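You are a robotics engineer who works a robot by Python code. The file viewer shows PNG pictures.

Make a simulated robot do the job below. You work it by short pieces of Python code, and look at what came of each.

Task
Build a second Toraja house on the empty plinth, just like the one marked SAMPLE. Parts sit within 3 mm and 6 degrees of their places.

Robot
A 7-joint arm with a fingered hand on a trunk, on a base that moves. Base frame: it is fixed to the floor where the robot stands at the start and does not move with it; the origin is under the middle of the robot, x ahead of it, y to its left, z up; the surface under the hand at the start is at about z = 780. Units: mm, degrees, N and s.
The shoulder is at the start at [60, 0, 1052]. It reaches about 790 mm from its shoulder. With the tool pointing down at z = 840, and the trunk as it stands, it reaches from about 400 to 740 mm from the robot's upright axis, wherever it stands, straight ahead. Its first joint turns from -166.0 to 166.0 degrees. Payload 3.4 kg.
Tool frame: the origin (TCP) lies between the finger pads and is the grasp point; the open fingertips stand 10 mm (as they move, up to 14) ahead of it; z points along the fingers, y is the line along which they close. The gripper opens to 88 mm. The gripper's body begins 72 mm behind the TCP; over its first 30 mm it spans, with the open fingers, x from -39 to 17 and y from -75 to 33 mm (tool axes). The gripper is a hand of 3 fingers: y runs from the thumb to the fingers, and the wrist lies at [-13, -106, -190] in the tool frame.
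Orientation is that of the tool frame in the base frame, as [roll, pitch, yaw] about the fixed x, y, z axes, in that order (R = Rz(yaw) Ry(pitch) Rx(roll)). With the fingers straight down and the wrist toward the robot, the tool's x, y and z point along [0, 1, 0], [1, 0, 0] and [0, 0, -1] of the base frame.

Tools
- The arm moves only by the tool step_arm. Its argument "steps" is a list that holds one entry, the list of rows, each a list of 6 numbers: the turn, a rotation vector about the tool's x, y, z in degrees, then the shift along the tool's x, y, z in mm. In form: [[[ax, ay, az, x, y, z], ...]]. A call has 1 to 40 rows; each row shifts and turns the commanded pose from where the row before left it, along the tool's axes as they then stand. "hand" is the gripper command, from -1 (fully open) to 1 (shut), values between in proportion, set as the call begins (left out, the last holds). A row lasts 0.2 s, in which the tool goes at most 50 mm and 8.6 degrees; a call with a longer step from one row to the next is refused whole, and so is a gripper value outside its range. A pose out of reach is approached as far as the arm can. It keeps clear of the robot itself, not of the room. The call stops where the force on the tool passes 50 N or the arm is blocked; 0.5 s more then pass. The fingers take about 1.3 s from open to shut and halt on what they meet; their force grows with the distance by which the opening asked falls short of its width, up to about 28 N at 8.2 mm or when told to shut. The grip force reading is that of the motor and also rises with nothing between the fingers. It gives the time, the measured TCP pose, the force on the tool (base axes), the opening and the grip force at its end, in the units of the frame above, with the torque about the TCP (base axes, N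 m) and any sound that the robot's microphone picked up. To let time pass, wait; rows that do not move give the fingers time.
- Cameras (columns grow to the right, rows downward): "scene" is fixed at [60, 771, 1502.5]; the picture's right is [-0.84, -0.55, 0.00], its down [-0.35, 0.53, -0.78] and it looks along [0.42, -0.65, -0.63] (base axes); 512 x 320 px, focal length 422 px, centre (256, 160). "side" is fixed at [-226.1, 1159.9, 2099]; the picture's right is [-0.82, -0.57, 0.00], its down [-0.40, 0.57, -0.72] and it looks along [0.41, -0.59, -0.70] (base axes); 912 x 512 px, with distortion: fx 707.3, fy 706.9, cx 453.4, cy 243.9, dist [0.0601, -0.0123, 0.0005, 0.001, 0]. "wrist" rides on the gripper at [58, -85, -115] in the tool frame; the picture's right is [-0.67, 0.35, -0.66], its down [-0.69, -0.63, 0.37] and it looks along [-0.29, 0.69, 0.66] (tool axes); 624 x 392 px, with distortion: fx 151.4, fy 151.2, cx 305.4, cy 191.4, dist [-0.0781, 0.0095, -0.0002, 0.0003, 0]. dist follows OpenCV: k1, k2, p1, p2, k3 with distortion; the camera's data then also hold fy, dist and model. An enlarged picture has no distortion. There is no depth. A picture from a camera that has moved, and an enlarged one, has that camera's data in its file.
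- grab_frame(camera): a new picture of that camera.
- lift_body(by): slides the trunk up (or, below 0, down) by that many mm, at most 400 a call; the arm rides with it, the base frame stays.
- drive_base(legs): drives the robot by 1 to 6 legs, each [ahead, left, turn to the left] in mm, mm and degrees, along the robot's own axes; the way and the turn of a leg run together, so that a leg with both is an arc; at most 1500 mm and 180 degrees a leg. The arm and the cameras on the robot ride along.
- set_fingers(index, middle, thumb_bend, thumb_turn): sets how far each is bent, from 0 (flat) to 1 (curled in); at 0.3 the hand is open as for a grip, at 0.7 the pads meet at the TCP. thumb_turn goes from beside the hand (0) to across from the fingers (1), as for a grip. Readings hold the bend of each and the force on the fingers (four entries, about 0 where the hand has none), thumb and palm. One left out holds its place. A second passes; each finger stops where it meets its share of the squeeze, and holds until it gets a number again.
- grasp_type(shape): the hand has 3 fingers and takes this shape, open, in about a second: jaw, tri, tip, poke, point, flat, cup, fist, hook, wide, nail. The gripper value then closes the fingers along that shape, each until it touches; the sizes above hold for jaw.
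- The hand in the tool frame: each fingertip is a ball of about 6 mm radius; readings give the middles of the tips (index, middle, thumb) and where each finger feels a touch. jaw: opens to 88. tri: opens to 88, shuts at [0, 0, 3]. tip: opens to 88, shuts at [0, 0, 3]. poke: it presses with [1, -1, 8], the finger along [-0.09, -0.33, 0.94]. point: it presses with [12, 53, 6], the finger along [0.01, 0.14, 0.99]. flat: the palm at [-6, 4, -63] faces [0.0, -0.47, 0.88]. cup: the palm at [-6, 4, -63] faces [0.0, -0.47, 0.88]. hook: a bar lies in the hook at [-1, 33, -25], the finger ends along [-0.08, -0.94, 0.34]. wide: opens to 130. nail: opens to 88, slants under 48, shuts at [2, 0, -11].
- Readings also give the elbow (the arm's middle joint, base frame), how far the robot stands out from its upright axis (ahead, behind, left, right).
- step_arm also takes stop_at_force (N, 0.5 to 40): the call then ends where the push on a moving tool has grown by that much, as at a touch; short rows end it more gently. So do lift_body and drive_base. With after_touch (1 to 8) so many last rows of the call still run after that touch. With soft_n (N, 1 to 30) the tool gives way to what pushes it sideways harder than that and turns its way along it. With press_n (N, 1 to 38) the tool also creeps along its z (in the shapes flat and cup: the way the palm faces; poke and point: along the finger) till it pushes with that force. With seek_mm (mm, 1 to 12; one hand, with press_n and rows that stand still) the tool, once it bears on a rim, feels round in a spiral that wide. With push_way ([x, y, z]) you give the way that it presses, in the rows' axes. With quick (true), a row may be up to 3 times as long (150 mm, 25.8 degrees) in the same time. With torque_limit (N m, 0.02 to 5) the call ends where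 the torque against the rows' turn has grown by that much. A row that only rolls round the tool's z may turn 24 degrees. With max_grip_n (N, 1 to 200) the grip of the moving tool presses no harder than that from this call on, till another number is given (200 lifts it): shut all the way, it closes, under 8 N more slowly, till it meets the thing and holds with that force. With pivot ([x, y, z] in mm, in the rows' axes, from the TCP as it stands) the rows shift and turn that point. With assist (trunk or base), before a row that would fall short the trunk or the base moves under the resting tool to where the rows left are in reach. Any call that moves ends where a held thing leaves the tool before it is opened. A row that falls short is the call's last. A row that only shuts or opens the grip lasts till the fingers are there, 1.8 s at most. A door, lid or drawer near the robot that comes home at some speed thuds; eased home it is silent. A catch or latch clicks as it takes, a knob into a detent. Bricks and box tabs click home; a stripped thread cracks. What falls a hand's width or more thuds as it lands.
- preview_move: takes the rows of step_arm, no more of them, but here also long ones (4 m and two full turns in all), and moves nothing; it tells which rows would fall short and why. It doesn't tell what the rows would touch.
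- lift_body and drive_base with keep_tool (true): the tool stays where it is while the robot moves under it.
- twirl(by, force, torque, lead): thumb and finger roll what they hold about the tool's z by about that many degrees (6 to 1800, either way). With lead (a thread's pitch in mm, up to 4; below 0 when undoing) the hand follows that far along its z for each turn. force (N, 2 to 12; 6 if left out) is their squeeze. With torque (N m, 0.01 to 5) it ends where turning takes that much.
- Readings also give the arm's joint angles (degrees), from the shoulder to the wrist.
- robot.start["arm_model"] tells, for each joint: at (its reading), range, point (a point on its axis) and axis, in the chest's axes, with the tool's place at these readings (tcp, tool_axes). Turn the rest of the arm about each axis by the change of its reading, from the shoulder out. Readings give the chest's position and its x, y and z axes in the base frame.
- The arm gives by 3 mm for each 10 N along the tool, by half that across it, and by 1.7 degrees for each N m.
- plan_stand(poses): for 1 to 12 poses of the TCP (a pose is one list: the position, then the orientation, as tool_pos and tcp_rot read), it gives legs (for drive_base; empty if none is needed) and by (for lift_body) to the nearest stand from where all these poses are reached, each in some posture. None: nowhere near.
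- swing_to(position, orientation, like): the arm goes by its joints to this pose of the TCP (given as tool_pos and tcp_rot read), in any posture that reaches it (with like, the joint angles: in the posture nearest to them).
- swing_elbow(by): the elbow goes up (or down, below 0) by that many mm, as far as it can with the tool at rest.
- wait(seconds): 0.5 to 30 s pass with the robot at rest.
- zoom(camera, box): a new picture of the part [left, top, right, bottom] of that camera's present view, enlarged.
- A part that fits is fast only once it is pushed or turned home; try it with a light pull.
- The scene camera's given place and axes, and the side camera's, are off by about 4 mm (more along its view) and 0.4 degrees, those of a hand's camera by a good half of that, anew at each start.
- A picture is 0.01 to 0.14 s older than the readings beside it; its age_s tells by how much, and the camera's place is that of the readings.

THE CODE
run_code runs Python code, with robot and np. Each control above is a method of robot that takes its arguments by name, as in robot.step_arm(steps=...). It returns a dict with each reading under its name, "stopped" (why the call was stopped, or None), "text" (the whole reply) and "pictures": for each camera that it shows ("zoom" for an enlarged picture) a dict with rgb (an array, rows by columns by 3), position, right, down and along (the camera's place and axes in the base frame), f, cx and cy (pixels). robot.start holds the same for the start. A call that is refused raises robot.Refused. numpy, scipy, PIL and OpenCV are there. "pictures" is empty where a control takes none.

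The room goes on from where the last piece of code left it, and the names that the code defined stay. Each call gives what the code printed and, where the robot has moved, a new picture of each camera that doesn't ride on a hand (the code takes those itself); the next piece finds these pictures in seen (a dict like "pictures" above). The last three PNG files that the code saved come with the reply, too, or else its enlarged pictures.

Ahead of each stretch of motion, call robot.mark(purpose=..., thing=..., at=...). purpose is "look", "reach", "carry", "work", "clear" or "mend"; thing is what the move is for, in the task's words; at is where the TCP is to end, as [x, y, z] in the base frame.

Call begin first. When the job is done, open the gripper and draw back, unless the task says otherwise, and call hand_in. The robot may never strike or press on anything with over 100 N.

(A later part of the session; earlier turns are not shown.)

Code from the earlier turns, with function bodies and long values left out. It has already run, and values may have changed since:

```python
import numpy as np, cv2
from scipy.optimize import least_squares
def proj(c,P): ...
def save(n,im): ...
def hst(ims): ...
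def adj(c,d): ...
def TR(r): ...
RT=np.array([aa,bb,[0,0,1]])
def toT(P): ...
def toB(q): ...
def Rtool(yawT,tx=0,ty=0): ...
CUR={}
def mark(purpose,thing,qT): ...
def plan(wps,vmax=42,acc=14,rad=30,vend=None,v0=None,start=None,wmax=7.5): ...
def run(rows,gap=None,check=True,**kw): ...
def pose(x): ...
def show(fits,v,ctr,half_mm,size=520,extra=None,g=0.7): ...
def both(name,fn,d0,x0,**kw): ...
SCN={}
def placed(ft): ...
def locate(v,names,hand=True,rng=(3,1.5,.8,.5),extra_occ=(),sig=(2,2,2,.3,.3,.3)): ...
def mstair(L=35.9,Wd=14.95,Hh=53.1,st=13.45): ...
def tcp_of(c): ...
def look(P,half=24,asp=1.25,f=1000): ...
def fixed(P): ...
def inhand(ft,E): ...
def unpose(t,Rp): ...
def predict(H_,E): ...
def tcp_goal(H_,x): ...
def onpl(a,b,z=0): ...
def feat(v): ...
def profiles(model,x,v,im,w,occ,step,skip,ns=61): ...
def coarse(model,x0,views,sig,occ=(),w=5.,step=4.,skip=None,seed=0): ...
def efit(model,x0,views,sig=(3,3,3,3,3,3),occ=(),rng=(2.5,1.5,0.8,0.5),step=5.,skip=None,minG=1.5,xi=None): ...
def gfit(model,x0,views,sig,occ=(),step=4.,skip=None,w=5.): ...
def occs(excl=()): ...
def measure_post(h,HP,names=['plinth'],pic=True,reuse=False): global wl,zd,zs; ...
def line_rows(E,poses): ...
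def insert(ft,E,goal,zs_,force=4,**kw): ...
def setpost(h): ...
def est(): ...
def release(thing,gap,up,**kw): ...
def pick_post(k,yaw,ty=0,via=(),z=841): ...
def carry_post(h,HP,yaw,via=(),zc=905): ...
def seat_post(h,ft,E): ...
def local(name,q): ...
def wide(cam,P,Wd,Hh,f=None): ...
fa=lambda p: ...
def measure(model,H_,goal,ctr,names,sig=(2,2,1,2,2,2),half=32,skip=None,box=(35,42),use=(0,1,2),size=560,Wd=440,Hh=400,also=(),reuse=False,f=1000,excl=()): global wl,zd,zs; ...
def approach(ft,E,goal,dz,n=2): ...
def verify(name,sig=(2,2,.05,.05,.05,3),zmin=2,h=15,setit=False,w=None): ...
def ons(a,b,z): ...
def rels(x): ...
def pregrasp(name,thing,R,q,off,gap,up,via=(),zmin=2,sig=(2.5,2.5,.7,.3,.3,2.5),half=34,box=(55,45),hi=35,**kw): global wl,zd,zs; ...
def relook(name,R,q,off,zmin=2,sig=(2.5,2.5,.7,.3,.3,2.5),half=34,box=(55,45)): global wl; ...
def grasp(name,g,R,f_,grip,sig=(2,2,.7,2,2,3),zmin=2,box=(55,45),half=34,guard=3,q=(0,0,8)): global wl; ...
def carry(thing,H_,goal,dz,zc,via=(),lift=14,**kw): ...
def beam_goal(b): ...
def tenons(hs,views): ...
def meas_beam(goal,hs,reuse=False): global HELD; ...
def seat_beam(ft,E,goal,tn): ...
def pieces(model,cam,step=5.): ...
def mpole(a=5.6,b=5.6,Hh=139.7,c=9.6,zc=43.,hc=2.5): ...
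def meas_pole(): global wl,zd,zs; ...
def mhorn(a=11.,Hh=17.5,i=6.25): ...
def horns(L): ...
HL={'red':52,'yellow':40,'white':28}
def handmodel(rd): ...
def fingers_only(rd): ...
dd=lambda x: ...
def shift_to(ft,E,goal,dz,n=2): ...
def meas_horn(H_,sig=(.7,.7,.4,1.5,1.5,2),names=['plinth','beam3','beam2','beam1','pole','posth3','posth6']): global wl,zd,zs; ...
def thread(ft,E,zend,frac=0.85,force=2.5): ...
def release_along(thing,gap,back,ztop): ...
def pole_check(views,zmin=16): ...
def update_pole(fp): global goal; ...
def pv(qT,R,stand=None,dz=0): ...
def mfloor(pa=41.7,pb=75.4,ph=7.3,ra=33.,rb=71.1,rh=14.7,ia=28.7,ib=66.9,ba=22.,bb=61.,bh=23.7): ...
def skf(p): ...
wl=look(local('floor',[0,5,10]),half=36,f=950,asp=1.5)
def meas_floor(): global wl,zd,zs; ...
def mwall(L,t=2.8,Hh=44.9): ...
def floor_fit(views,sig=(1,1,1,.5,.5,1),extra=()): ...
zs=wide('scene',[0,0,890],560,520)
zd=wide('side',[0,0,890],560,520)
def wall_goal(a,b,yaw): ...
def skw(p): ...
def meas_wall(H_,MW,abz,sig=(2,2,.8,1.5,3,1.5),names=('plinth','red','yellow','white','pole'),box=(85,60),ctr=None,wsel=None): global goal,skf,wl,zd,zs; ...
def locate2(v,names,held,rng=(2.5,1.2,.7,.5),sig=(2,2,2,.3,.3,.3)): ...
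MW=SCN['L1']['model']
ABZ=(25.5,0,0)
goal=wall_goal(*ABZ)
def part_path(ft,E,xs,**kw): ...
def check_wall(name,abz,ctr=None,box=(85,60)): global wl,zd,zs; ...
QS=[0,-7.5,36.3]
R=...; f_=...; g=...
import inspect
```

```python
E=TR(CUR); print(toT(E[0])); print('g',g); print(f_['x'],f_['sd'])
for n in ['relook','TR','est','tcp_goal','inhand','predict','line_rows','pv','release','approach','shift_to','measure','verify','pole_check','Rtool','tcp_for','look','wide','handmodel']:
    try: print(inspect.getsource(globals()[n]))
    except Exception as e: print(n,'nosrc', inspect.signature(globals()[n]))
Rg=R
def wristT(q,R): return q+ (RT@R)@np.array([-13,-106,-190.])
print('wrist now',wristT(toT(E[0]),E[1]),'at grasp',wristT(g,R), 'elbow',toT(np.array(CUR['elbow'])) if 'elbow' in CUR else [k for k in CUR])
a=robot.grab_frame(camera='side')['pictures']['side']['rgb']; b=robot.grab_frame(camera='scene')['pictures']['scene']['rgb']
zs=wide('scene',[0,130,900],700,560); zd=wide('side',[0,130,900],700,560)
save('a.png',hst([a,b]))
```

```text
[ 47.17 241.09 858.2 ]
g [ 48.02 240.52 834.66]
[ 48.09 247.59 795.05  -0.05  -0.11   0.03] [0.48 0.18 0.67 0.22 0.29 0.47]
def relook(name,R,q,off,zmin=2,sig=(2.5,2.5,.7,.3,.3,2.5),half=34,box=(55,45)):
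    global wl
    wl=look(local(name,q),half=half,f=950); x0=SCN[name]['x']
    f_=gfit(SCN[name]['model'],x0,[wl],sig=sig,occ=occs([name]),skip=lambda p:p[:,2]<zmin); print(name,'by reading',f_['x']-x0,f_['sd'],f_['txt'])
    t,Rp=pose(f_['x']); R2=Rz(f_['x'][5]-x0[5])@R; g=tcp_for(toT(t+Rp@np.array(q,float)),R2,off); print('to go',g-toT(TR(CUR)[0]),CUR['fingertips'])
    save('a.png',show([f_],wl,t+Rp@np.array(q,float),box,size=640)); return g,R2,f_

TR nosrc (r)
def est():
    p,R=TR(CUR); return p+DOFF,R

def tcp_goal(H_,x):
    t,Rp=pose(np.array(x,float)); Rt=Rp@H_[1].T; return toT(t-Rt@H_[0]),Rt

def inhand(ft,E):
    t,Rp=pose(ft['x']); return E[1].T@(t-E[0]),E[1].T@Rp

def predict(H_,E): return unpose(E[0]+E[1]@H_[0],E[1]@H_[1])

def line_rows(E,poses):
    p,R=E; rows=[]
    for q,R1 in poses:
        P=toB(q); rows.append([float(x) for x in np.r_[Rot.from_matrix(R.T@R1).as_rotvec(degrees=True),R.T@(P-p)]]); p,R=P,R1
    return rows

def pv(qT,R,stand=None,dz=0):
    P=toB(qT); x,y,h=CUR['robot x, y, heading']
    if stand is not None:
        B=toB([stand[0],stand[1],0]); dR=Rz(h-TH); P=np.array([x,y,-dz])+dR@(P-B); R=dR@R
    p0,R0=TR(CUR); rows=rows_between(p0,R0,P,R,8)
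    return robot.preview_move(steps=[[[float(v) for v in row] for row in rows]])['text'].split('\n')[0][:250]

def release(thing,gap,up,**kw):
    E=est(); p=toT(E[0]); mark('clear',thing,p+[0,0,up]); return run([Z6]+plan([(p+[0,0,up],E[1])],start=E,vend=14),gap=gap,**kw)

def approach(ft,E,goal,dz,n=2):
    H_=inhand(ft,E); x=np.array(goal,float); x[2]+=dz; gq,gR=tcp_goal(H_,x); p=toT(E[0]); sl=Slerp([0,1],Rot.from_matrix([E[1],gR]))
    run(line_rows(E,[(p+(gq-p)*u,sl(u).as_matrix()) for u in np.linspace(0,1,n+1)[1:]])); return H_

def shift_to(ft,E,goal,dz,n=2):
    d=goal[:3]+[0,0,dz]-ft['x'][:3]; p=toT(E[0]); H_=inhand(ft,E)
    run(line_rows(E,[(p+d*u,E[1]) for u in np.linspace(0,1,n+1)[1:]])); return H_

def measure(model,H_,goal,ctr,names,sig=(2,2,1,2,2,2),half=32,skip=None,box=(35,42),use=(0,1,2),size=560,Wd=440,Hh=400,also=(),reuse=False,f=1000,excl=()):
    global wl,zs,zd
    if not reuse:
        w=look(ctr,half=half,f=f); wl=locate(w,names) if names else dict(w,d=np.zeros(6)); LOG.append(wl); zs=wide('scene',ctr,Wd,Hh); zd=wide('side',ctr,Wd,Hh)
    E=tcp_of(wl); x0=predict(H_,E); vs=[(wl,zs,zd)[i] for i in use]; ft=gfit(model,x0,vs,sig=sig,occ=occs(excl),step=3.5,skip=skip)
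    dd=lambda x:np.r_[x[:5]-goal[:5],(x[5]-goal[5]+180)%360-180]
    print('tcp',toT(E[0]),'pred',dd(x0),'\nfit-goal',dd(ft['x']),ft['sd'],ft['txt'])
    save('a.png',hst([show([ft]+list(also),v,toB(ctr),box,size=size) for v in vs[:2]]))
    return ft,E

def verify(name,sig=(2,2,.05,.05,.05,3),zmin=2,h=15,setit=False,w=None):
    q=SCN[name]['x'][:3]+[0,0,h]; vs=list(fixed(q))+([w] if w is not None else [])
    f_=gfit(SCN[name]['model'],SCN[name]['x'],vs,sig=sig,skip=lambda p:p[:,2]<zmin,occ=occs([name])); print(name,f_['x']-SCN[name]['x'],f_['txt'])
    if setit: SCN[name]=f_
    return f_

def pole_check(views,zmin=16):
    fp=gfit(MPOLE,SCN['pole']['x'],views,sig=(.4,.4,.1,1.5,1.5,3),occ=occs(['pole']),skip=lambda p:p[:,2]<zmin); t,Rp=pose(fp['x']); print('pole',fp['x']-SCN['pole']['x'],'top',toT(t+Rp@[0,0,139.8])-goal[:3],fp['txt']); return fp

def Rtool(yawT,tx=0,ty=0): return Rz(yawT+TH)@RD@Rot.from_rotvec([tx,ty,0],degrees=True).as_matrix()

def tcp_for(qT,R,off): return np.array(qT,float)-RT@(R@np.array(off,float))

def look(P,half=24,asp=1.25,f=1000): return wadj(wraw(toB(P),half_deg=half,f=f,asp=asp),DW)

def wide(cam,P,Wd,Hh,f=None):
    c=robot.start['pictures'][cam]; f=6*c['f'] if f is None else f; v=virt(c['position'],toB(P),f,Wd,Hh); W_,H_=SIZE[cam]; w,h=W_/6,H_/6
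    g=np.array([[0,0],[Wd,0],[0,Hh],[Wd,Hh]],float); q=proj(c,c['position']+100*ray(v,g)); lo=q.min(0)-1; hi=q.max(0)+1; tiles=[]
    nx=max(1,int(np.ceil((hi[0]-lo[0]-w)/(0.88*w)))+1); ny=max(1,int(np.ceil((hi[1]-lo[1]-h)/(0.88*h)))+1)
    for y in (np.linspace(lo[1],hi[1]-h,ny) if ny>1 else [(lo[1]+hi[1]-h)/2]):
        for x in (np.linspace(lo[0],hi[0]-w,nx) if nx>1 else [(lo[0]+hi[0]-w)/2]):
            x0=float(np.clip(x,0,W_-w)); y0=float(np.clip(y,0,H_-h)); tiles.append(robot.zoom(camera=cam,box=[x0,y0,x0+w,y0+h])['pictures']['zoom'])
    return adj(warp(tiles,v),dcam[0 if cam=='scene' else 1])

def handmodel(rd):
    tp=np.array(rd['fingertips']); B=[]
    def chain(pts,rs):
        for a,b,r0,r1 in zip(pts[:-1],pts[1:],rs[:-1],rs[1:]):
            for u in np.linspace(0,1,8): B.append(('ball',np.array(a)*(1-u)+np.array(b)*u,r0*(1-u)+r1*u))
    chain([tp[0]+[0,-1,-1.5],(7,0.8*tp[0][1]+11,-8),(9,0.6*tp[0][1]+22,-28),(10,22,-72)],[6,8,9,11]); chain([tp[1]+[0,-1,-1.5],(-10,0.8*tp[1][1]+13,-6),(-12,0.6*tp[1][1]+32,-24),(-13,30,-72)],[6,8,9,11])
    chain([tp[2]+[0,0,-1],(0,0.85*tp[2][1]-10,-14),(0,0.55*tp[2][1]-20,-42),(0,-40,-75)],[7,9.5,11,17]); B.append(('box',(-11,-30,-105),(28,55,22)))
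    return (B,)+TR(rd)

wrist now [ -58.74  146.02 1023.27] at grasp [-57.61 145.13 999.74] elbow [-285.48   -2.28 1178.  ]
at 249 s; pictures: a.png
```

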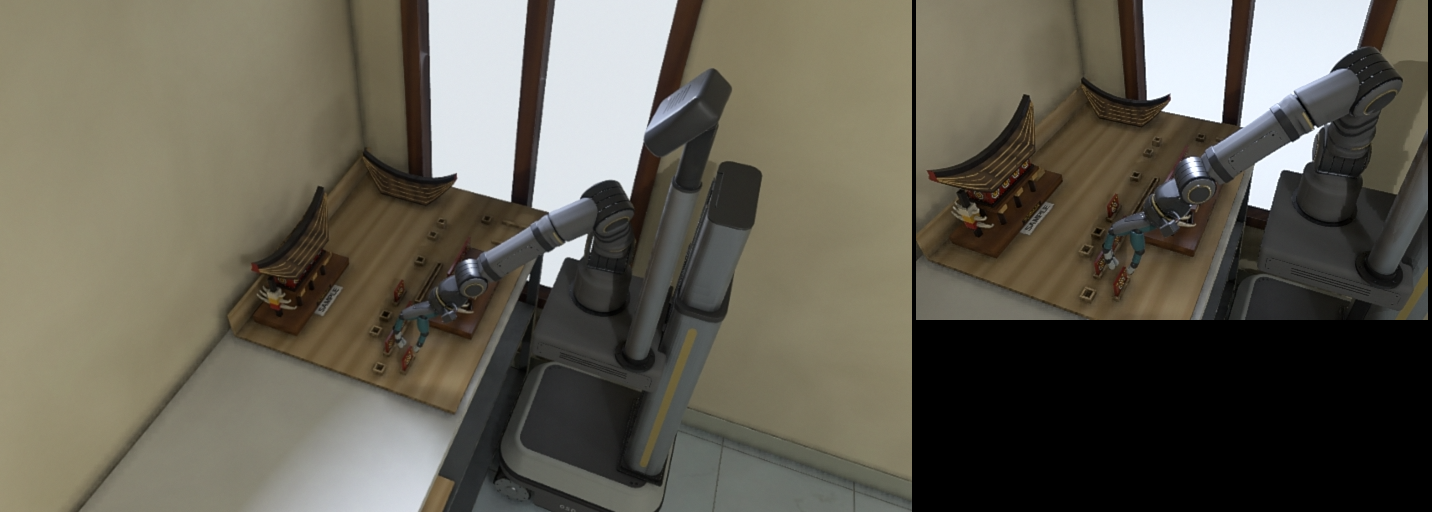

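```python
mark('reach','short wall',g)
HW=grasp('S2',g,R,f_,13,zmin=14,box=(50,42),half=30,q=(0,0,30),sig=(1.5,1.5,.7,1,3,1.5))
print(CUR['text'])
```

```text
t=250.1 T=[ 49.63 239.72 833.2 ] yaw=0.1 rot=[179.9, -25.8, 102.8] F=[0.6, -0.7, -0.4] gap=21.8 ff=[0.0, 0.1, 0.0, 0.0, 0.0, 0.0] q=[88.9, -26.4, 132.4, 113.4, 26.0, 6.7, 38.0] stop=None
t=251.6 T=[ 49.88 239.46 833.3 ] yaw=0.2 rot=[180.0, -25.8, 102.8] F=[0.4, 0.2, 0.4] gap=0.1 ff=[6.1, 5.1, 0.1, 0.0, 10.6, 0.1] q=[88.9, -26.4, 132.4, 113.4, 26.0, 6.7, 37.9] stop=None
[[5.3, 6.9, 3.3], [-9.2, 6.6, 4.3], [0.2, -7.2, 3.6]] [[5.2, 3.0, 3.2], [-8.9, 3.5, 3.8], [0.3, -3.2, 2.3]]
held [ 2.08 -1.5   0.41 -0.05 -1.17 -1.04] [0.93 0.32 0.64 0.45 1.05 0.45] [n=22 in=1.00 med=0.03]
in hand [-10.49   0.31  36.95]
t: 251.6
tool_pos: [405.4, 419.0, 833.3]
tcp_rot: [180.0, -25.8, 102.8]
force: [0.4, 0.2, 0.4]
mean force: [0.23, 0.12, 0.2]
ft_torque: [0.04, -0.03, -0.01]
finger_gap: 0.1
finger_force: 12.9
shape: jaw
bend: [0.69, 0.68, 0.7, 1.0]
finger forces: [6.1, 5.1, 0.1, 0.0, 10.6, 0.1]
fingertips: [[5.3, 6.9, 3.3], [-9.2, 6.6, 4.3], [0.2, -7.2, 3.6]]
touch: [[5.2, 3.0, 3.2], [-8.9, 3.5, 3.8], [0.3, -3.2, 2.3]]
joint angles: [88.9, -26.4, 132.4, 113.4, 26.0, 6.7, 37.9]
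elbow: [140.5, 114.1, 1169.5]
joints allow a turn about the tool's z of: [150.0, 0.0]
trunk travel left (down, up): [-421.0, 169.0]
robot x, y, heading: [90.2, -36.0, 12.4]
stands out: [446.0, 275.0, 391.0, 270.0]
chest position: [89.1, -34.3, 947.9]
chest axes: [[0.9763, 0.2165, 0.0005], [-0.2165, 0.9763, -0.0011], [-0.0007, 0.001, 1.0]]
at 252 s; pictures: scene, side, a.png
```

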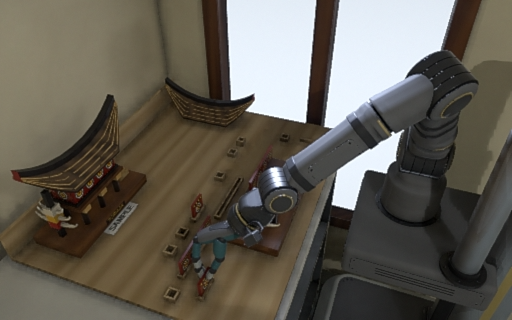

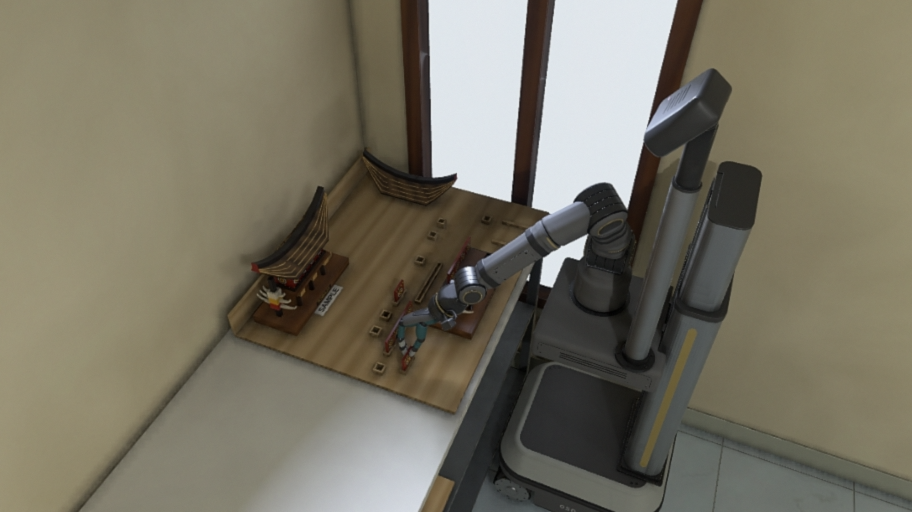

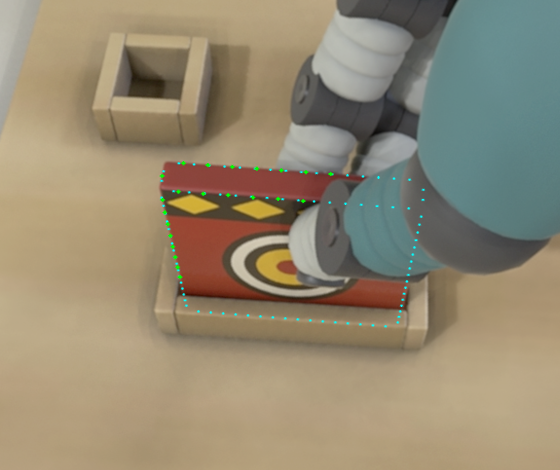

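```python
MW=SCN['S2']['model']; S2bak=SCN.pop('S2'); ABZ=(0,64.3,-90); goal=wall_goal(*ABZ); print(goal)
x=goal.copy(); x[2]+=20.5; gq,gR=tcp_goal(HW,x); print(gq, np.round(RT@gR,2))
E=TR(CUR); p=toT(E[0]); zc=1000
w=[(p+[0,0,16],E[1]),(np.r_[p[:2],zc],None),(np.r_[gq[:2],zc],gR),(gq,gR)]
rows=plan(w,start=E,rad=[4,45,22]); print(len(rows))
pr=robot.preview_move(steps=[rows]); print(pr['text'][:900])
print(robot.start['arm_model'])
```

```text
[  0.26  64.33 880.99   0.     0.   -90.41]
[ -6.43  63.71 939.31] [[ 0.9   0.01  0.44]
 [ 0.   -1.    0.03]
 [ 0.44 -0.02 -0.9 ]]
16
every row is in reach
fingertips at the last pose, as now bent (base frame): [[395.0, 230.0, 937.0], [383.0, 227.0, 930.0], [387.0, 243.0, 935.0]]
{'at': [7.31, -9.29, -5.31, 107.44, 9.52, 45.94, -17.24], 'range': [[-164.0, 164.0], [-84.0, 118.0], [-147.0, 147.0], [2.0, 147.0], [-164.0, 164.0], [-115.0, 115.0], [-172.0, 172.0]], 'point': [[60.5, -0.4, -153.2], [60.6, -0.5, 0.3], [48.1, 1.1, 77.4], [52.0, -2.7, 262.8], [152.7, -25.4, 282.5], [356.9, -70.4, 252.3], [399.0, -70.4, 196.3]], 'axis': [[-0.0005, 0.0005, -1.0], [0.1273, 0.9919, 0.0004], [-0.1596, 0.0201, 0.987], [0.2173, 0.976, 0.0153], [0.9665, -0.213, -0.143], [0.2369, 0.955, 0.1787], [0.6014, 0.0003, -0.799]], 'slides': [False, False, False, False, False, False, False], 'tcp': [462.7, -57.6, 62.4], 'tool_axes': [[0.0, 1.0, 0.0005], [1.0, 0.0, -0.0006], [-0.0006, 0.0005, -1.0]]}
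at 252 s; pictures: scene, side
```

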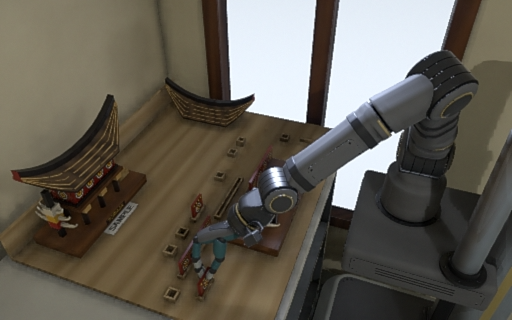

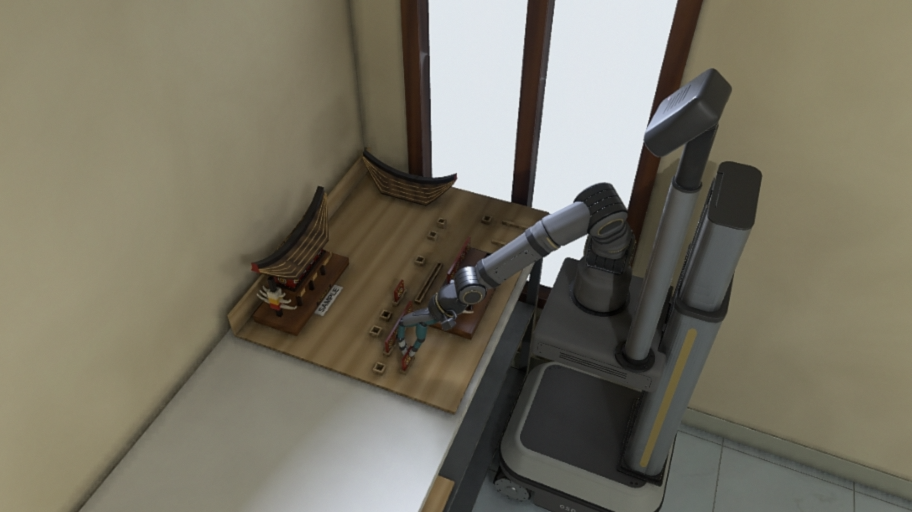

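```python
x=goal.copy(); x[2]+=21.5; x[0]-=4.5; gq,gR=tcp_goal(HW,x); mark('carry','short wall',tcp_goal(HW,goal)[0])
w=[(p+[0,0,18],E[1]),(np.r_[p[:2],zc],None),(np.r_[gq[:2],zc],gR),(gq,gR)]
r=run(plan(w,start=E,rad=[4,45,22])); print(r['stopped'],r['fingertips'],r.get('touch'))
ft,E=meas_wall(HW,MW,ABZ,ctr=local('floor',[0,55,35]),box=(60,55))
```

```text
t=255.7 T=[-12.46  64.87 940.4 ] yaw=-89.0 rot=[-178.3, -25.9, 12.9] F=[0.1, 0.2, 0.3] gap=0.1 ff=[7.8, 5.0, 0.1, 0.0, 13.0, 0.0] q=[50.1, -24.1, 95.6, 109.3, -17.9, 78.6, 147.0] stop=None
None [[6.1, 7.3, 3.2], [-9.2, 6.6, 4.3], [1.4, -7.4, 2.8]] [[5.2, 2.8, 2.6], [-8.9, 2.8, 3.6], [1.0, -3.2, 2.6]]
locate n 140 in 0.74 [ 1.15  0.78  1.79  0.06 -0.18  0.37]
floor [ -0.38   0.01 873.86   0.04   0.19  -0.45] [n=81 in=0.78 med=0.14] [n=65 in=0.65 med=0.17] [n=58 in=0.57 med=0.19]
pred [-3.52  2.02 23.36  0.27 -0.19  0.66] 
wall-goal [-3.97  1.68 20.59  1.51 -0.71  0.38] [0.09 0.13 0.18 0.13 0.21 0.26] [n=36 in=0.72 med=0.15] [n=33 in=0.79 med=0.13] [n=30 in=0.83 med=0.12]
at 256 s; pictures: scene, side, a.png
```

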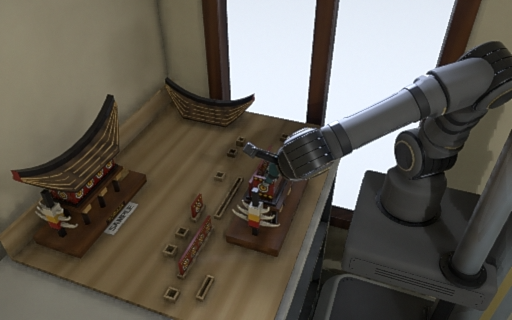

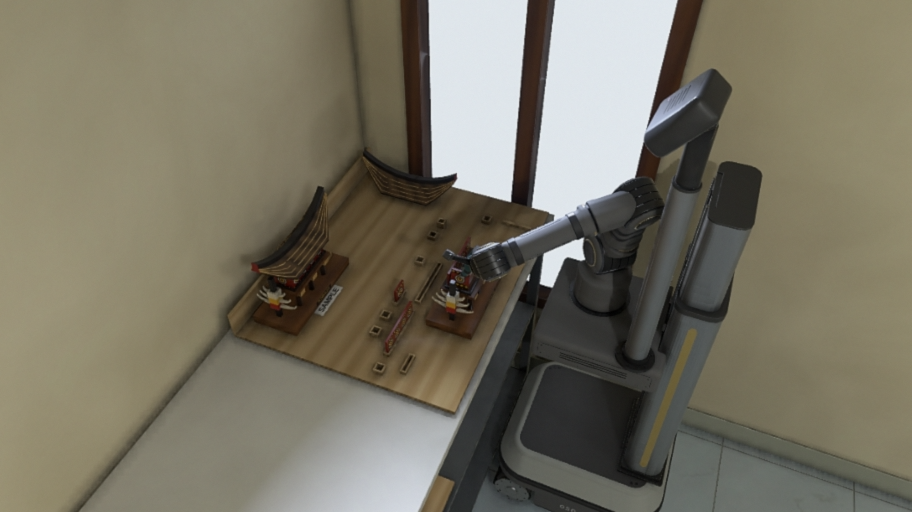

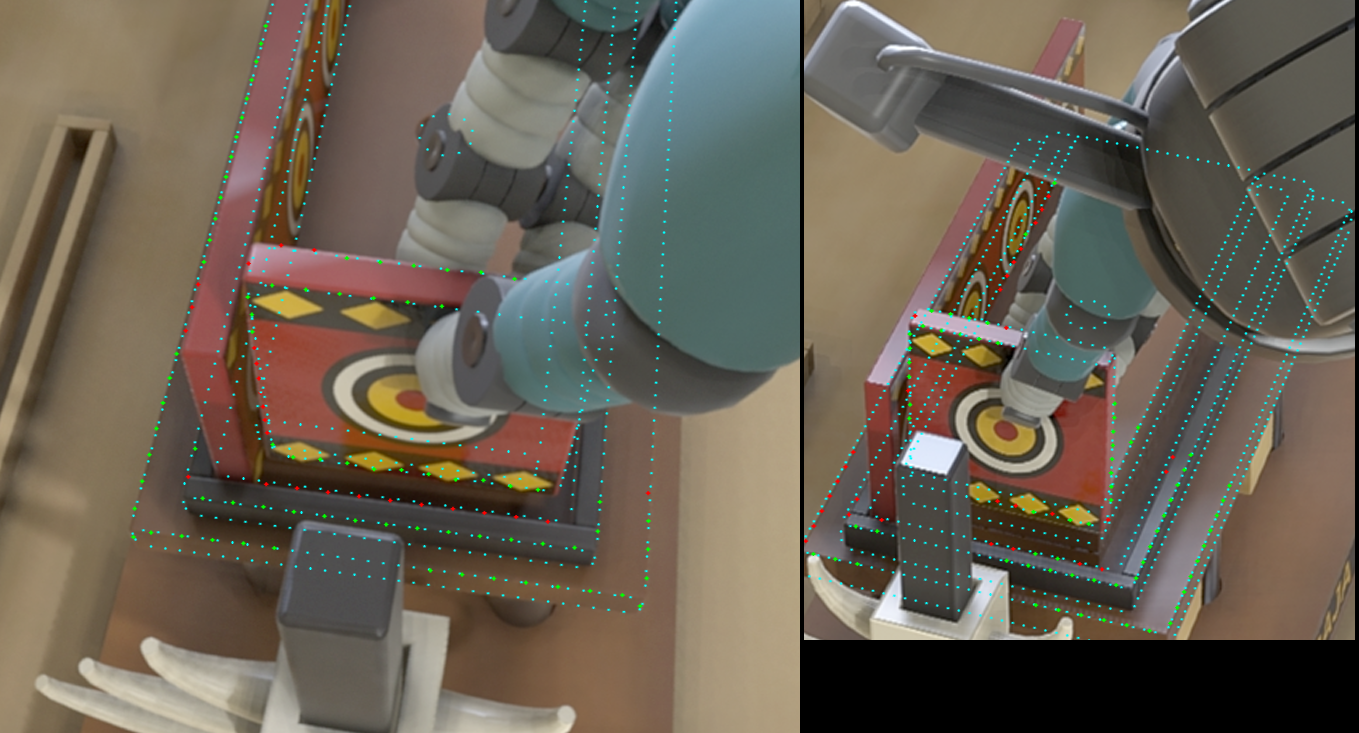

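```python
xs=[goal+[-2.4,1.5,19,0,0,0],goal+[-1.0,1.3,16.5,0,0,0],goal+[-0.6,1.3,13,0,0,0],goal+[-0.6,1.3,9.8,0,0,0]]
HW2=part_path(ft,E,xs,stop_at_force=3)
ft,E=meas_wall(HW2,MW,ABZ,ctr=local('floor',[0,55,35]),box=(60,55),sig=(1.2,1.2,.8,1.2,1.2,1))
```

```text
t=257.0 T=[ -8.56  65.33 928.3 ] yaw=-89.4 rot=[-179.7, -25.3, 13.1] F=[-1.1, 0.1, -0.4] gap=0.4 ff=[8.6, 4.9, 0.0, 0.0, 13.2, 0.0] q=[55.8, -25.1, 101.2, 108.6, -17.8, 78.4, 147.3] stop=None
part z above goal ~ 8.5
locate n 103 in 0.77 [ 2.27 -3.63 -0.42  0.78 -0.02 -0.04]
floor [ -0.44   0.09 874.01   0.05   0.15  -0.46] [n=69 in=0.83 med=0.09] [n=52 in=0.62 med=0.10] [n=50 in=0.58 med=0.16]
pred [-0.87 -1.26  4.98  0.97 -0.14 -0.42] 
wall-goal [ 0.17 -1.89  5.43  2.    0.71 -0.51] [0.23 0.62 0.32 0.73 0.4  0.43] [n=14 in=0.64 med=0.15] [n=13 in=0.54 med=0.28] [n=11 in=0.73 med=0.16]
at 257 s; pictures: scene, side, a.png
```

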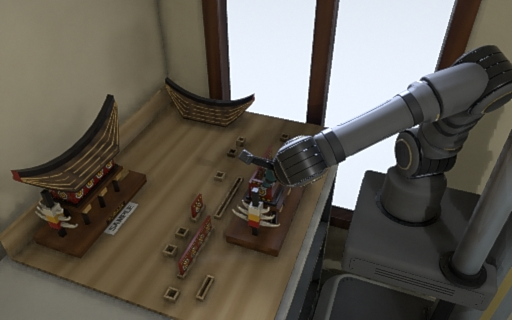

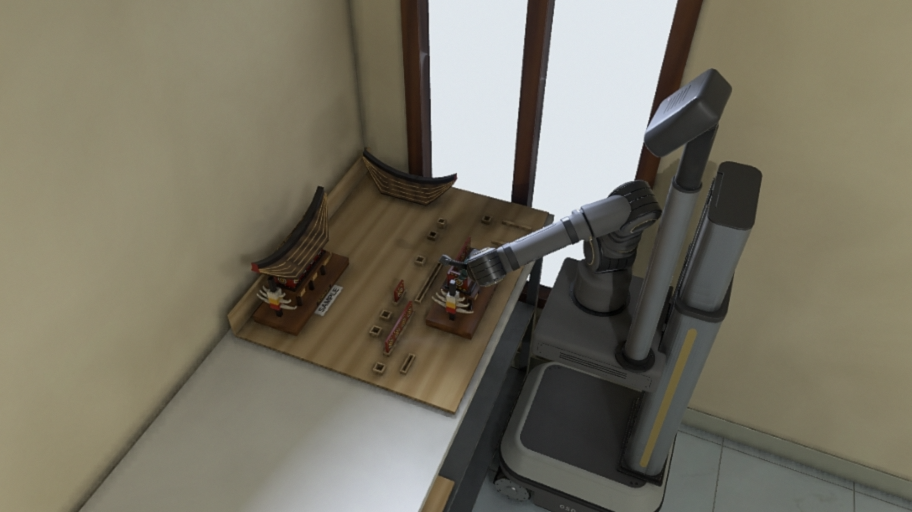

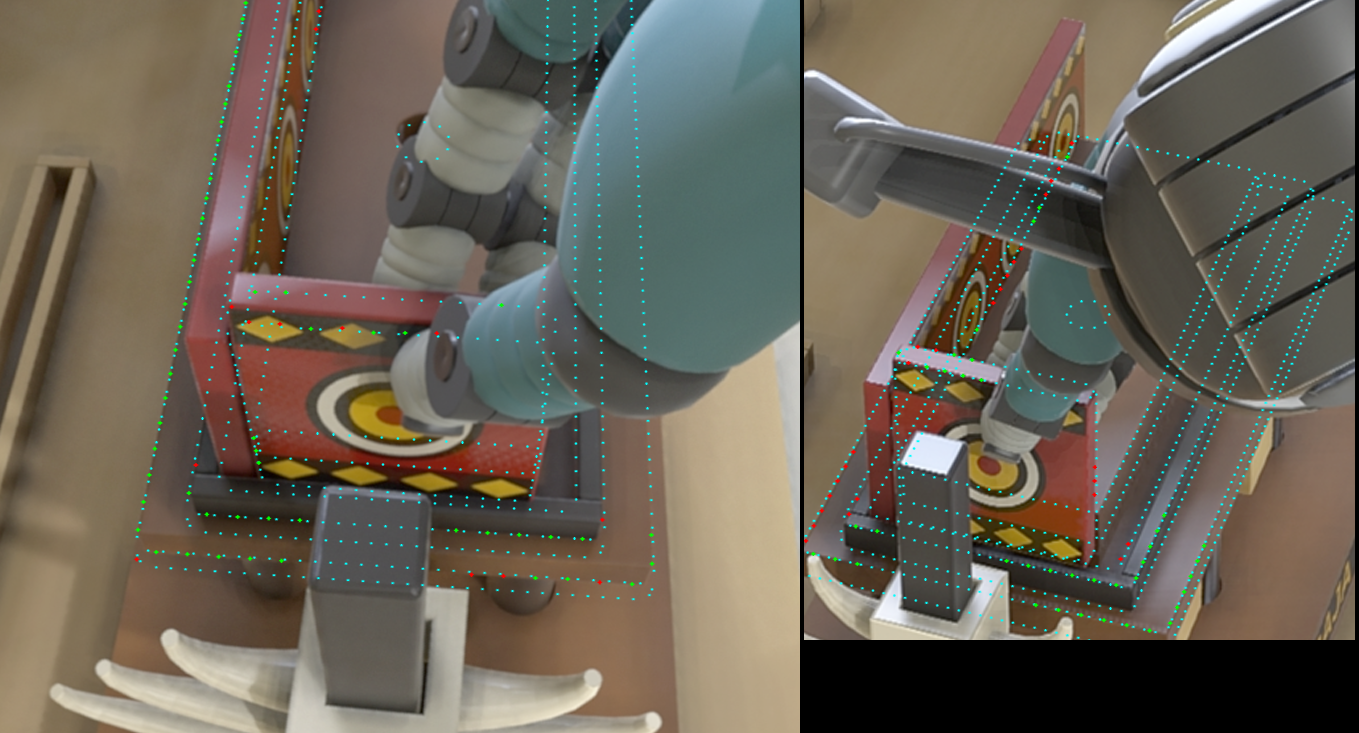

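```python
def locate3(v,names,held,d0=np.zeros(6),rng=(2.0,1.2,.7,.5),sig=(1.5,1.5,1.5,.25,.25,.25),im=None):
    tot=np.array(d0,float); c=adj(v,tot); sig=np.array(sig); im=feat(v) if im is None else im; names=list(names)+['floor']
    for w in rng:
        Ms=[]
        for n in names:
            ft=SCN[n]; t,R=pose(ft['x']); sk=skf if n=='floor' else (lambda p:(p[:,2]<-1)|(np.abs(p[:,0])>50)|(np.abs(p[:,1])>125)) if n=='plinth' else (lambda p:p[:,2]<(24 if n=='pole' else 2 if n in HL else 18))
            cc=dict(c,_f=(c['rgb'],im))
            try: f_=efit(ft['model'],ft['x'],[cc],sig=[1e-4]*6,occ=occs([n])+[held],rng=(w,),skip=sk)
            except ValueError: continue
            for m in f_['M']: Ms.append((m[1]@R.T+t,m[2],m[3],m[4]))
        X,Q,N,Kk=[np.concatenate([m[i] for m in Ms]) for i in range(4)]; sc=max(0.15,w*0.25)
        def f(d):
            r=((proj(adj(v,d),X)-Q)*N).sum(1)/Kk/sc; return np.r_[np.sign(r)*np.sqrt(np.log1p(r*r))*sc/0.2,d/sig]
        tot=least_squares(f,tot).x; c=adj(v,tot)
    r=((proj(c,X)-Q)*N).sum(1)/Kk; c['d']=tot; c['score']=int((np.abs(r)<.3).sum()); c['n']=len(r); return c
def locate2(v,names,held,**kw):
    names=list(names)+[n for n in SCN if n.startswith('wall')]; im=feat(v); res=[]
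    for d0 in [np.zeros(6),[0,0,2,0,0,0],[0,0,-2,0,0,0],[1.5,1.5,0,0,0,0],[-1.5,1.5,0,0,0,0],[1.5,-1.5,0,0,0,0],[-1.5,-1.5,0,0,0,0],[1.5,1.5,2,0,0,0]]:
        res.append(locate3(v,names,held,np.array(d0,float),im=im))
    res.sort(key=lambda c:-c['score']); print('locate',[(c['score'],c['n']) for c in res],res[0]['d']); return res[0]
import time; t0=time.time()
SCN['floor']['x']=np.array([-0.3,0.03,873.86,0,0,-0.43])
ft,E=meas_wall(HW2,MW,ABZ,ctr=local('floor',[0,55,35]),box=(60,55),sig=(1.2,1.2,.8,1.2,1.2,1)); print(time.time()-t0)
```

```text
locate [(143, 171), (140, 171), (140, 172), (139, 172), (124, 156), (117, 154), (116, 154), (80, 102)] [ 0.03  1.34 -0.73  0.18 -0.45 -0.09]
floor [ -0.39   0.05 873.91   0.08   0.07  -0.37] [n=65 in=0.89 med=0.12] [n=50 in=0.64 med=0.17] [n=51 in=0.61 med=0.22]
pred [-1.14  2.04  5.8   0.29 -0.42 -0.57] 
wall-goal [-0.59  2.55  6.47 -1.41 -0.45  0.22] [0.08 0.24 0.33 0.49 0.22 0.4 ] [n=25 in=0.80 med=0.12] [n=21 in=0.57 med=0.26] [n=19 in=0.74 med=0.11]
55.79909896850586
at 257 s; pictures: a.png
```

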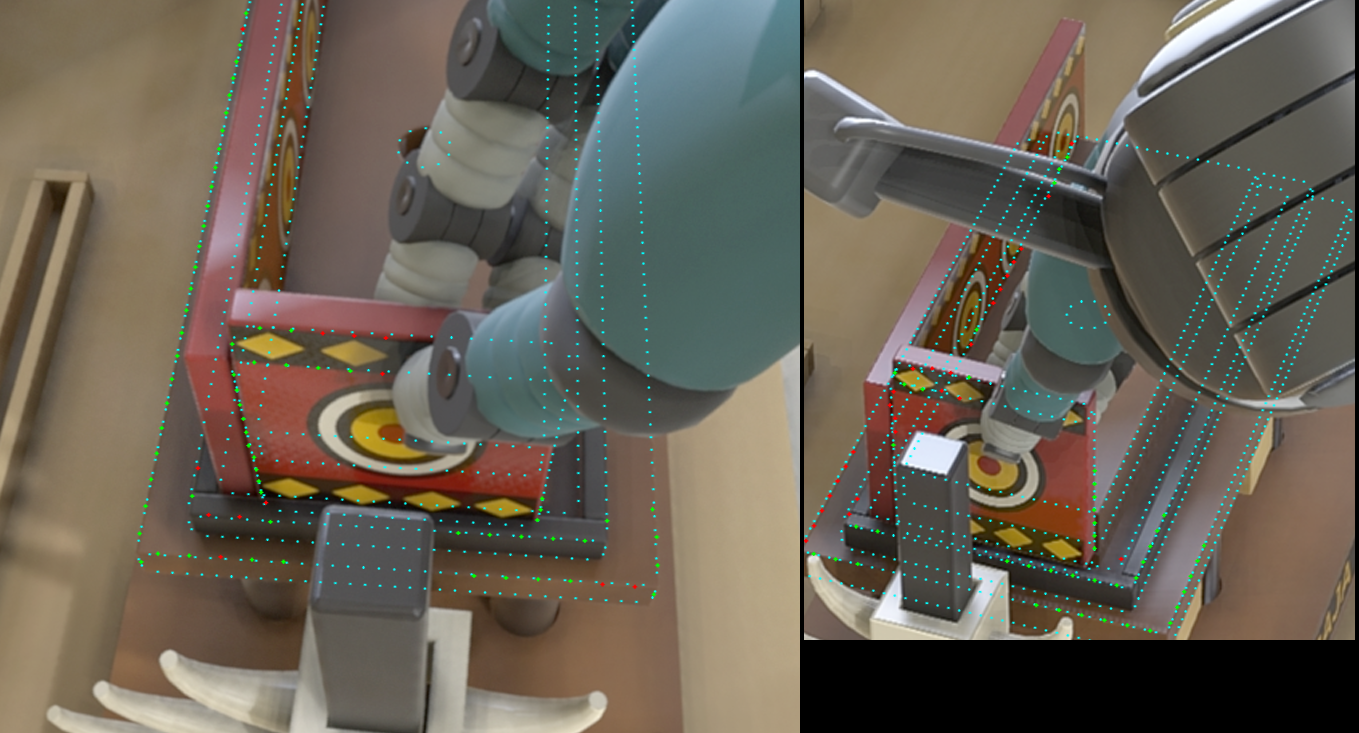

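```python
def mfit(model,x0,views,sig,starts,**kw):
    out=[]
    for s in starts:
        try: f=gfit(model,x0+np.array(s,float),views,sig=sig,**kw)
        except Exception as e: continue
        f['score']=sum(int((np.abs(r)<.3).sum()) for r in f['rs']); out.append(f)
    out.sort(key=lambda f:-f['score']); return out
x0=predict(HW2,E); d_=lambda x:np.r_[x[:5]-goal[:5],(x[5]-goal[5]+90)%180-90]
fs=mfit(MW,x0,[wl,zs,zd],(1.2,1.2,1.2,1.2,1.2,1),[[0,0,0,0,0,0],[0,0,2,0,0,0],[0,0,4,0,0,0],[0,-1.5,3,0,0,0],[0,-1.5,1,0,0,0]],occ=occs(),step=3,w=2.5)
for f in fs: print(f['score'],d_(f['x']),f['txt'])
c0=local('floor',[0,55,35]); fp=gfit(MW,x0,[wl],sig=[1e-3]*6,occ=occs(),step=3,w=1)
save('a.png',hst([show([fp],wl,toB(c0),(40,40),size=520),show([fs[0]],wl,toB(c0),(40,40),size=520),show([fs[0]],zs,toB(c0),(40,45),size=520)]))
print(CUR['fingertips'],CUR['touch'])
```

```text
94 [-0.12  1.89  8.7   2.12 -0.39 -1.6 ] [n=48 in=0.71 med=0.17] [n=39 in=0.85 med=0.14] [n=36 in=0.75 med=0.17]
91 [-0.22  2.17  8.95  2.23 -0.36 -1.6 ] [n=45 in=0.64 med=0.17] [n=39 in=0.90 med=0.11] [n=36 in=0.75 med=0.17]
90 [-0.16  1.99  8.82  2.12 -0.4  -1.63] [n=47 in=0.66 med=0.14] [n=39 in=0.85 med=0.13] [n=36 in=0.72 med=0.16]
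88 [-0.19  1.81  9.63  1.04 -0.54 -1.39] [n=50 in=0.72 med=0.16] [n=39 in=0.74 med=0.09] [n=35 in=0.66 med=0.20]
66 [-0.62  2.63  6.79 -1.62 -0.5   0.3 ] [n=34 in=0.82 med=0.14] [n=29 in=0.62 med=0.21] [n=25 in=0.80 med=0.12]
[[6.1, 7.3, 3.2], [-8.9, 6.0, 3.9], [0.5, -5.9, 3.6]] [[6.3, 4.1, 3.1], [-8.5, 3.3, 4.0], [1.8, -2.7, 2.6]]
at 257 s; pictures: a.png
```

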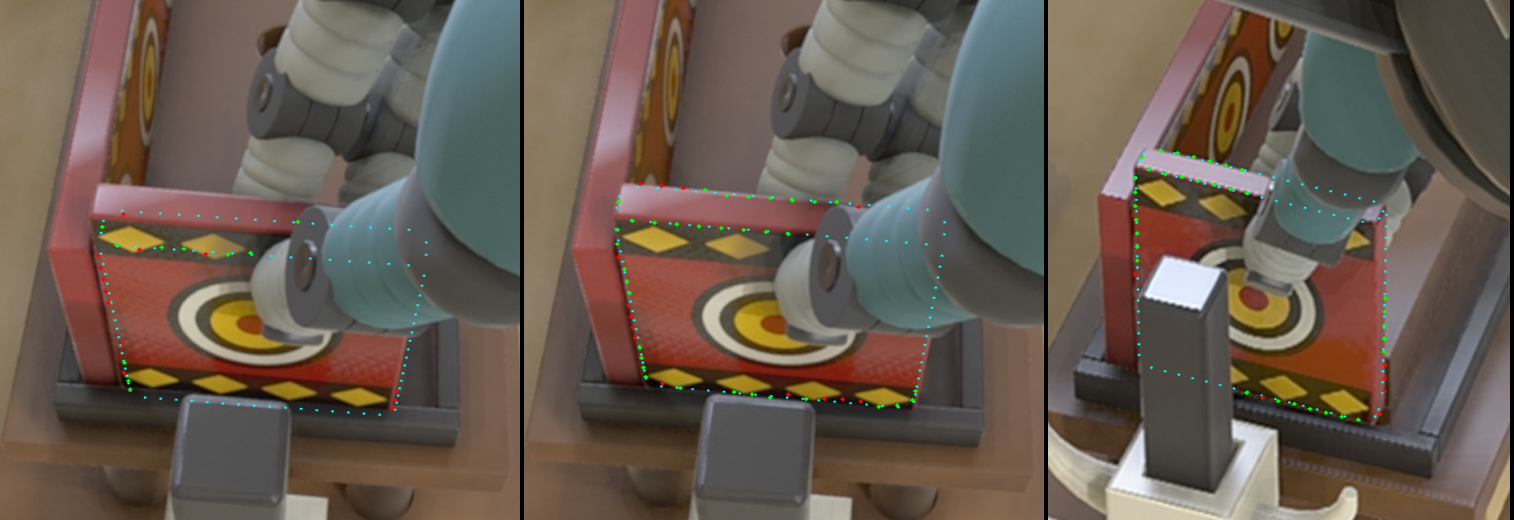

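```python
ft=dict(fs[0]); ft['x']=ft['x'].copy(); ft['x'][3]=goal[3]+1.4; ft['x'][5]+=0.4; ft['x'][1]-=0.3
xs=[goal+np.r_[v,0,0,0] for v in ([0,0.4,9.8],[0,-0.8,9.6],[0,-0.8,7.2],[0,-0.6,4.8],[0,-0.3,2.8],[0,-0.2,1.2])]
HW3=part_path(ft,E,xs,stop_at_force=3.5); print(CUR['text'][:330])
def meas_wall2(H_,MW,abz,ctr,box=(40,40),sig=(1.2,1.2,1.2,1.2,1.2,1),starts=([0,0,0,0,0,0],[0,0,2.5,0,0,0],[0,0,-2.5,0,0,0]),names=('plinth','red','yellow','white','pole'),zmin=None):
    global wl,zs,zd,goal
    w=look(ctr,half=40,f=900,asp=1.4); x0=predict(H_,TR(CUR)); held=(MW,)+pose(x0)+(3.,)
    wl=locate2(w,names,held); E=tcp_of(wl); zs=wide('scene',[0,0,900],560,560); zd=wide('side',[0,0,900],560,560); goal=wall_goal(*abz)
    d_=lambda x:np.r_[x[:5]-goal[:5],(x[5]-goal[5]+90)%180-90]; xr=x0; x0=predict(H_,E); print('pred reading',d_(xr),'located',d_(x0))
    fs=mfit(MW,(x0+xr)/2,[wl,zs,zd],sig,starts,occ=occs(),step=3,w=2.5,skip=None if zmin is None else (lambda p:p[:,2]<zmin))
    for f in fs: print(f['score'],d_(f['x']),f['txt'])
    save('a.png',hst([show([fs[0]],wl,toB(ctr),box,size=700),show([fs[0]],zs,toB(ctr),(box[0],box[1]+5),size=640)])); return fs[0],E
ft,E=meas_wall2(HW3,MW,ABZ,local('floor',[0,55,35]),zmin=8)
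```

```text
t=258.6 T=[ -7.93  64.47 921.2 ] yaw=-88.5 rot=[178.6, -24.7, 14.7] F=[0.0, 0.7, 0.1] gap=0.7 ff=[8.2, 5.1, 0.0, 0.0, 13.5, 0.0] q=[56.7, -26.2, 102.2, 109.4, -17.7, 77.4, 146.3] stop=None
part z above goal ~ 1.6
t: 258.6
tool_pos: [387.3, 235.6, 921.2]
tcp_rot: [178.6, -24.7, 14.7]
force: [0.0, 0.7, 0.1]
ft_torque: [0.03, 0.0, 0.0]
finger_gap: 0.7
finger_force: 12.7
shape: jaw
bend: [0.7, 0.69, 0.7, 1.0]
finger forces: [8.2, 5.1, 0.0, 0.0, 13.5, 0.0]
fingertips: [[6.1, 7.3, 3.2], [-8.9, 6.0, 3.9], [1.4, -6.4, 2.8]]
touch: [[6.2, 3.5, 2.
locate [(116, 156), (115, 156), (106, 133), (72, 94), (66, 84), (57, 81), (56, 79), (53, 81)] [ 2.1   2.15 -0.22 -0.12 -0.14  0.04]
pred reading [-1.45 -1.7   2.35 -0.23  0.66 -0.24] located [ 1.44 -0.5   2.39 -0.38  0.55 -0.2 ]
65 [ 0.02  0.83  3.67 -0.5  -0.71 -0.97] [n=31 in=1.00 med=0.05] [n=26 in=0.73 med=0.18] [n=23 in=0.65 med=0.14]
64 [-0.05  1.07  3.89 -0.39 -0.76 -0.83] [n=31 in=1.00 med=0.05] [n=25 in=0.72 med=0.16] [n=23 in=0.65 med=0.14]
63 [-0.11  1.3   4.13 -0.35 -0.78 -0.74] [n=30 in=1.00 med=0.06] [n=25 in=0.72 med=0.15] [n=23 in=0.65 med=0.13]
at 259 s; pictures: scene, side, a.png
```

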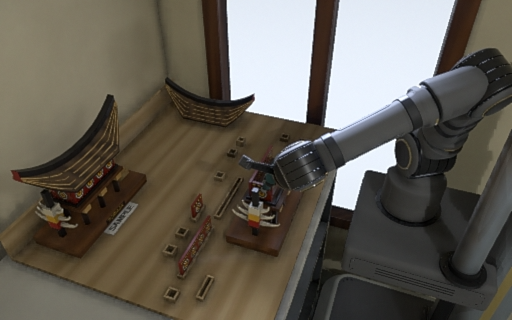

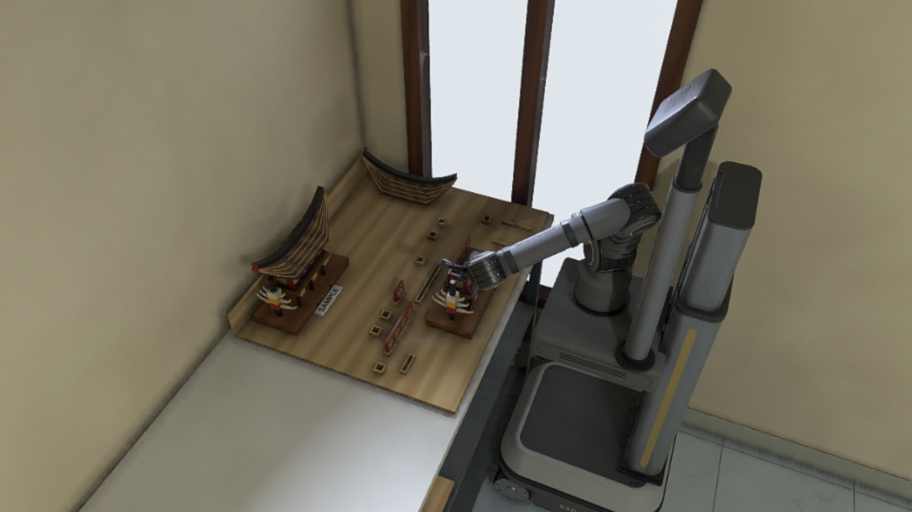

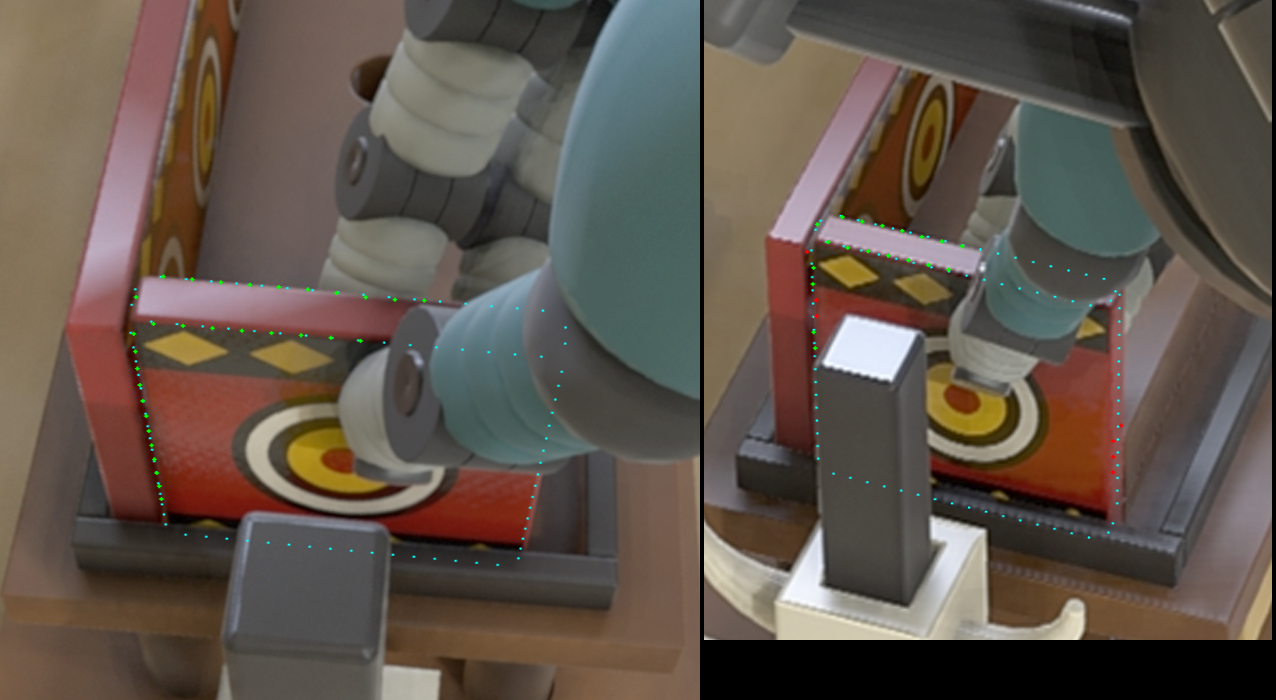

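```python
E=est(); p=toT(E[0]); mark('carry','short wall',p-[0,0,2])
r=run(line_rows(E,[(p-[0,0,1.2],E[1]),(p-[0,0,2.4],E[1])]),stop_at_force=2.5)
r=release_along('short wall',13,42,985); print(r['stopped'])
SCN['wallP']=dict(x=goal.copy()+[0,0,1.6,0,0,0],model=MW)
def check_wall2(name,abz,ctr,box=(60,55)):
    global wl,zs,zd
    zs=wide('scene',[0,0,900],560,560); zd=wide('side',[0,0,900],560,560); g_=wall_goal(*abz); w=look(ctr,half=40,f=900,asp=1.4); w=dict(w,d=np.zeros(6))
    f=gfit(SCN[name]['model'],g_+[0,0,1.6,0,0,0],[zs,zd],sig=(1,.5,1.5,1,1,.5),occ=occs([name]),step=3,skip=lambda p:p[:,2]<10,w=2.5); print(name,f['x']-g_,f['sd'],f['txt']); SCN[name]['x']=f['x']
    save('a.png',hst([show([f],w,toB(ctr),box,size=700),show([f],zs,toB([0,5,900]),(62,72),size=640)])); return f
f=check_wall2('wallP',ABZ,local('floor',[0,55,35])); pole_check([zs,zd]);
```

```text
t=259.7 T=[ -8.09  64.71 921.2 ] yaw=-88.5 rot=[178.7, -24.7, 14.7] F=[1.1, 0.5, 2.4] gap=0.4 ff=[8.1, 5.2, 0.0, 0.0, 13.3, 0.0] q=[56.7, -26.4, 102.2, 109.3, -17.6, 77.4, 146.2] stop=stopped in row 2: the force on the tool changed by as much as was asked; the commanded pose now lies on the row's line, as far along as the tool got
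t=262.3 T=[-26.1   64.34 984.  ] yaw=-88.5 rot=[178.7, -24.7, 14.7] F=[-0.6, 0.2, 0.3] gap=14.7 ff=[0.0, 0.0, 0.1, 0.0, 0.0, 0.0] q=[43.9, -20.0, 91.5, 104.2, -22.5, 88.7, 145.1] stop=None
None
wallP [-0.3   0.54  1.56  0.3  -0.17 -0.15] [0.18 0.39 0.37 0.45 0.24 0.27] [n=47 in=0.94 med=0.11] [n=48 in=0.69 med=0.16]
pole [-0.1  -0.05  0.    0.08  0.18 -3.88] top [ 0.21 37.89 64.42] [n=22 in=0.86 med=0.14] [n=22 in=0.82 med=0.11]
at 262 s; pictures: scene, side, a.png
```

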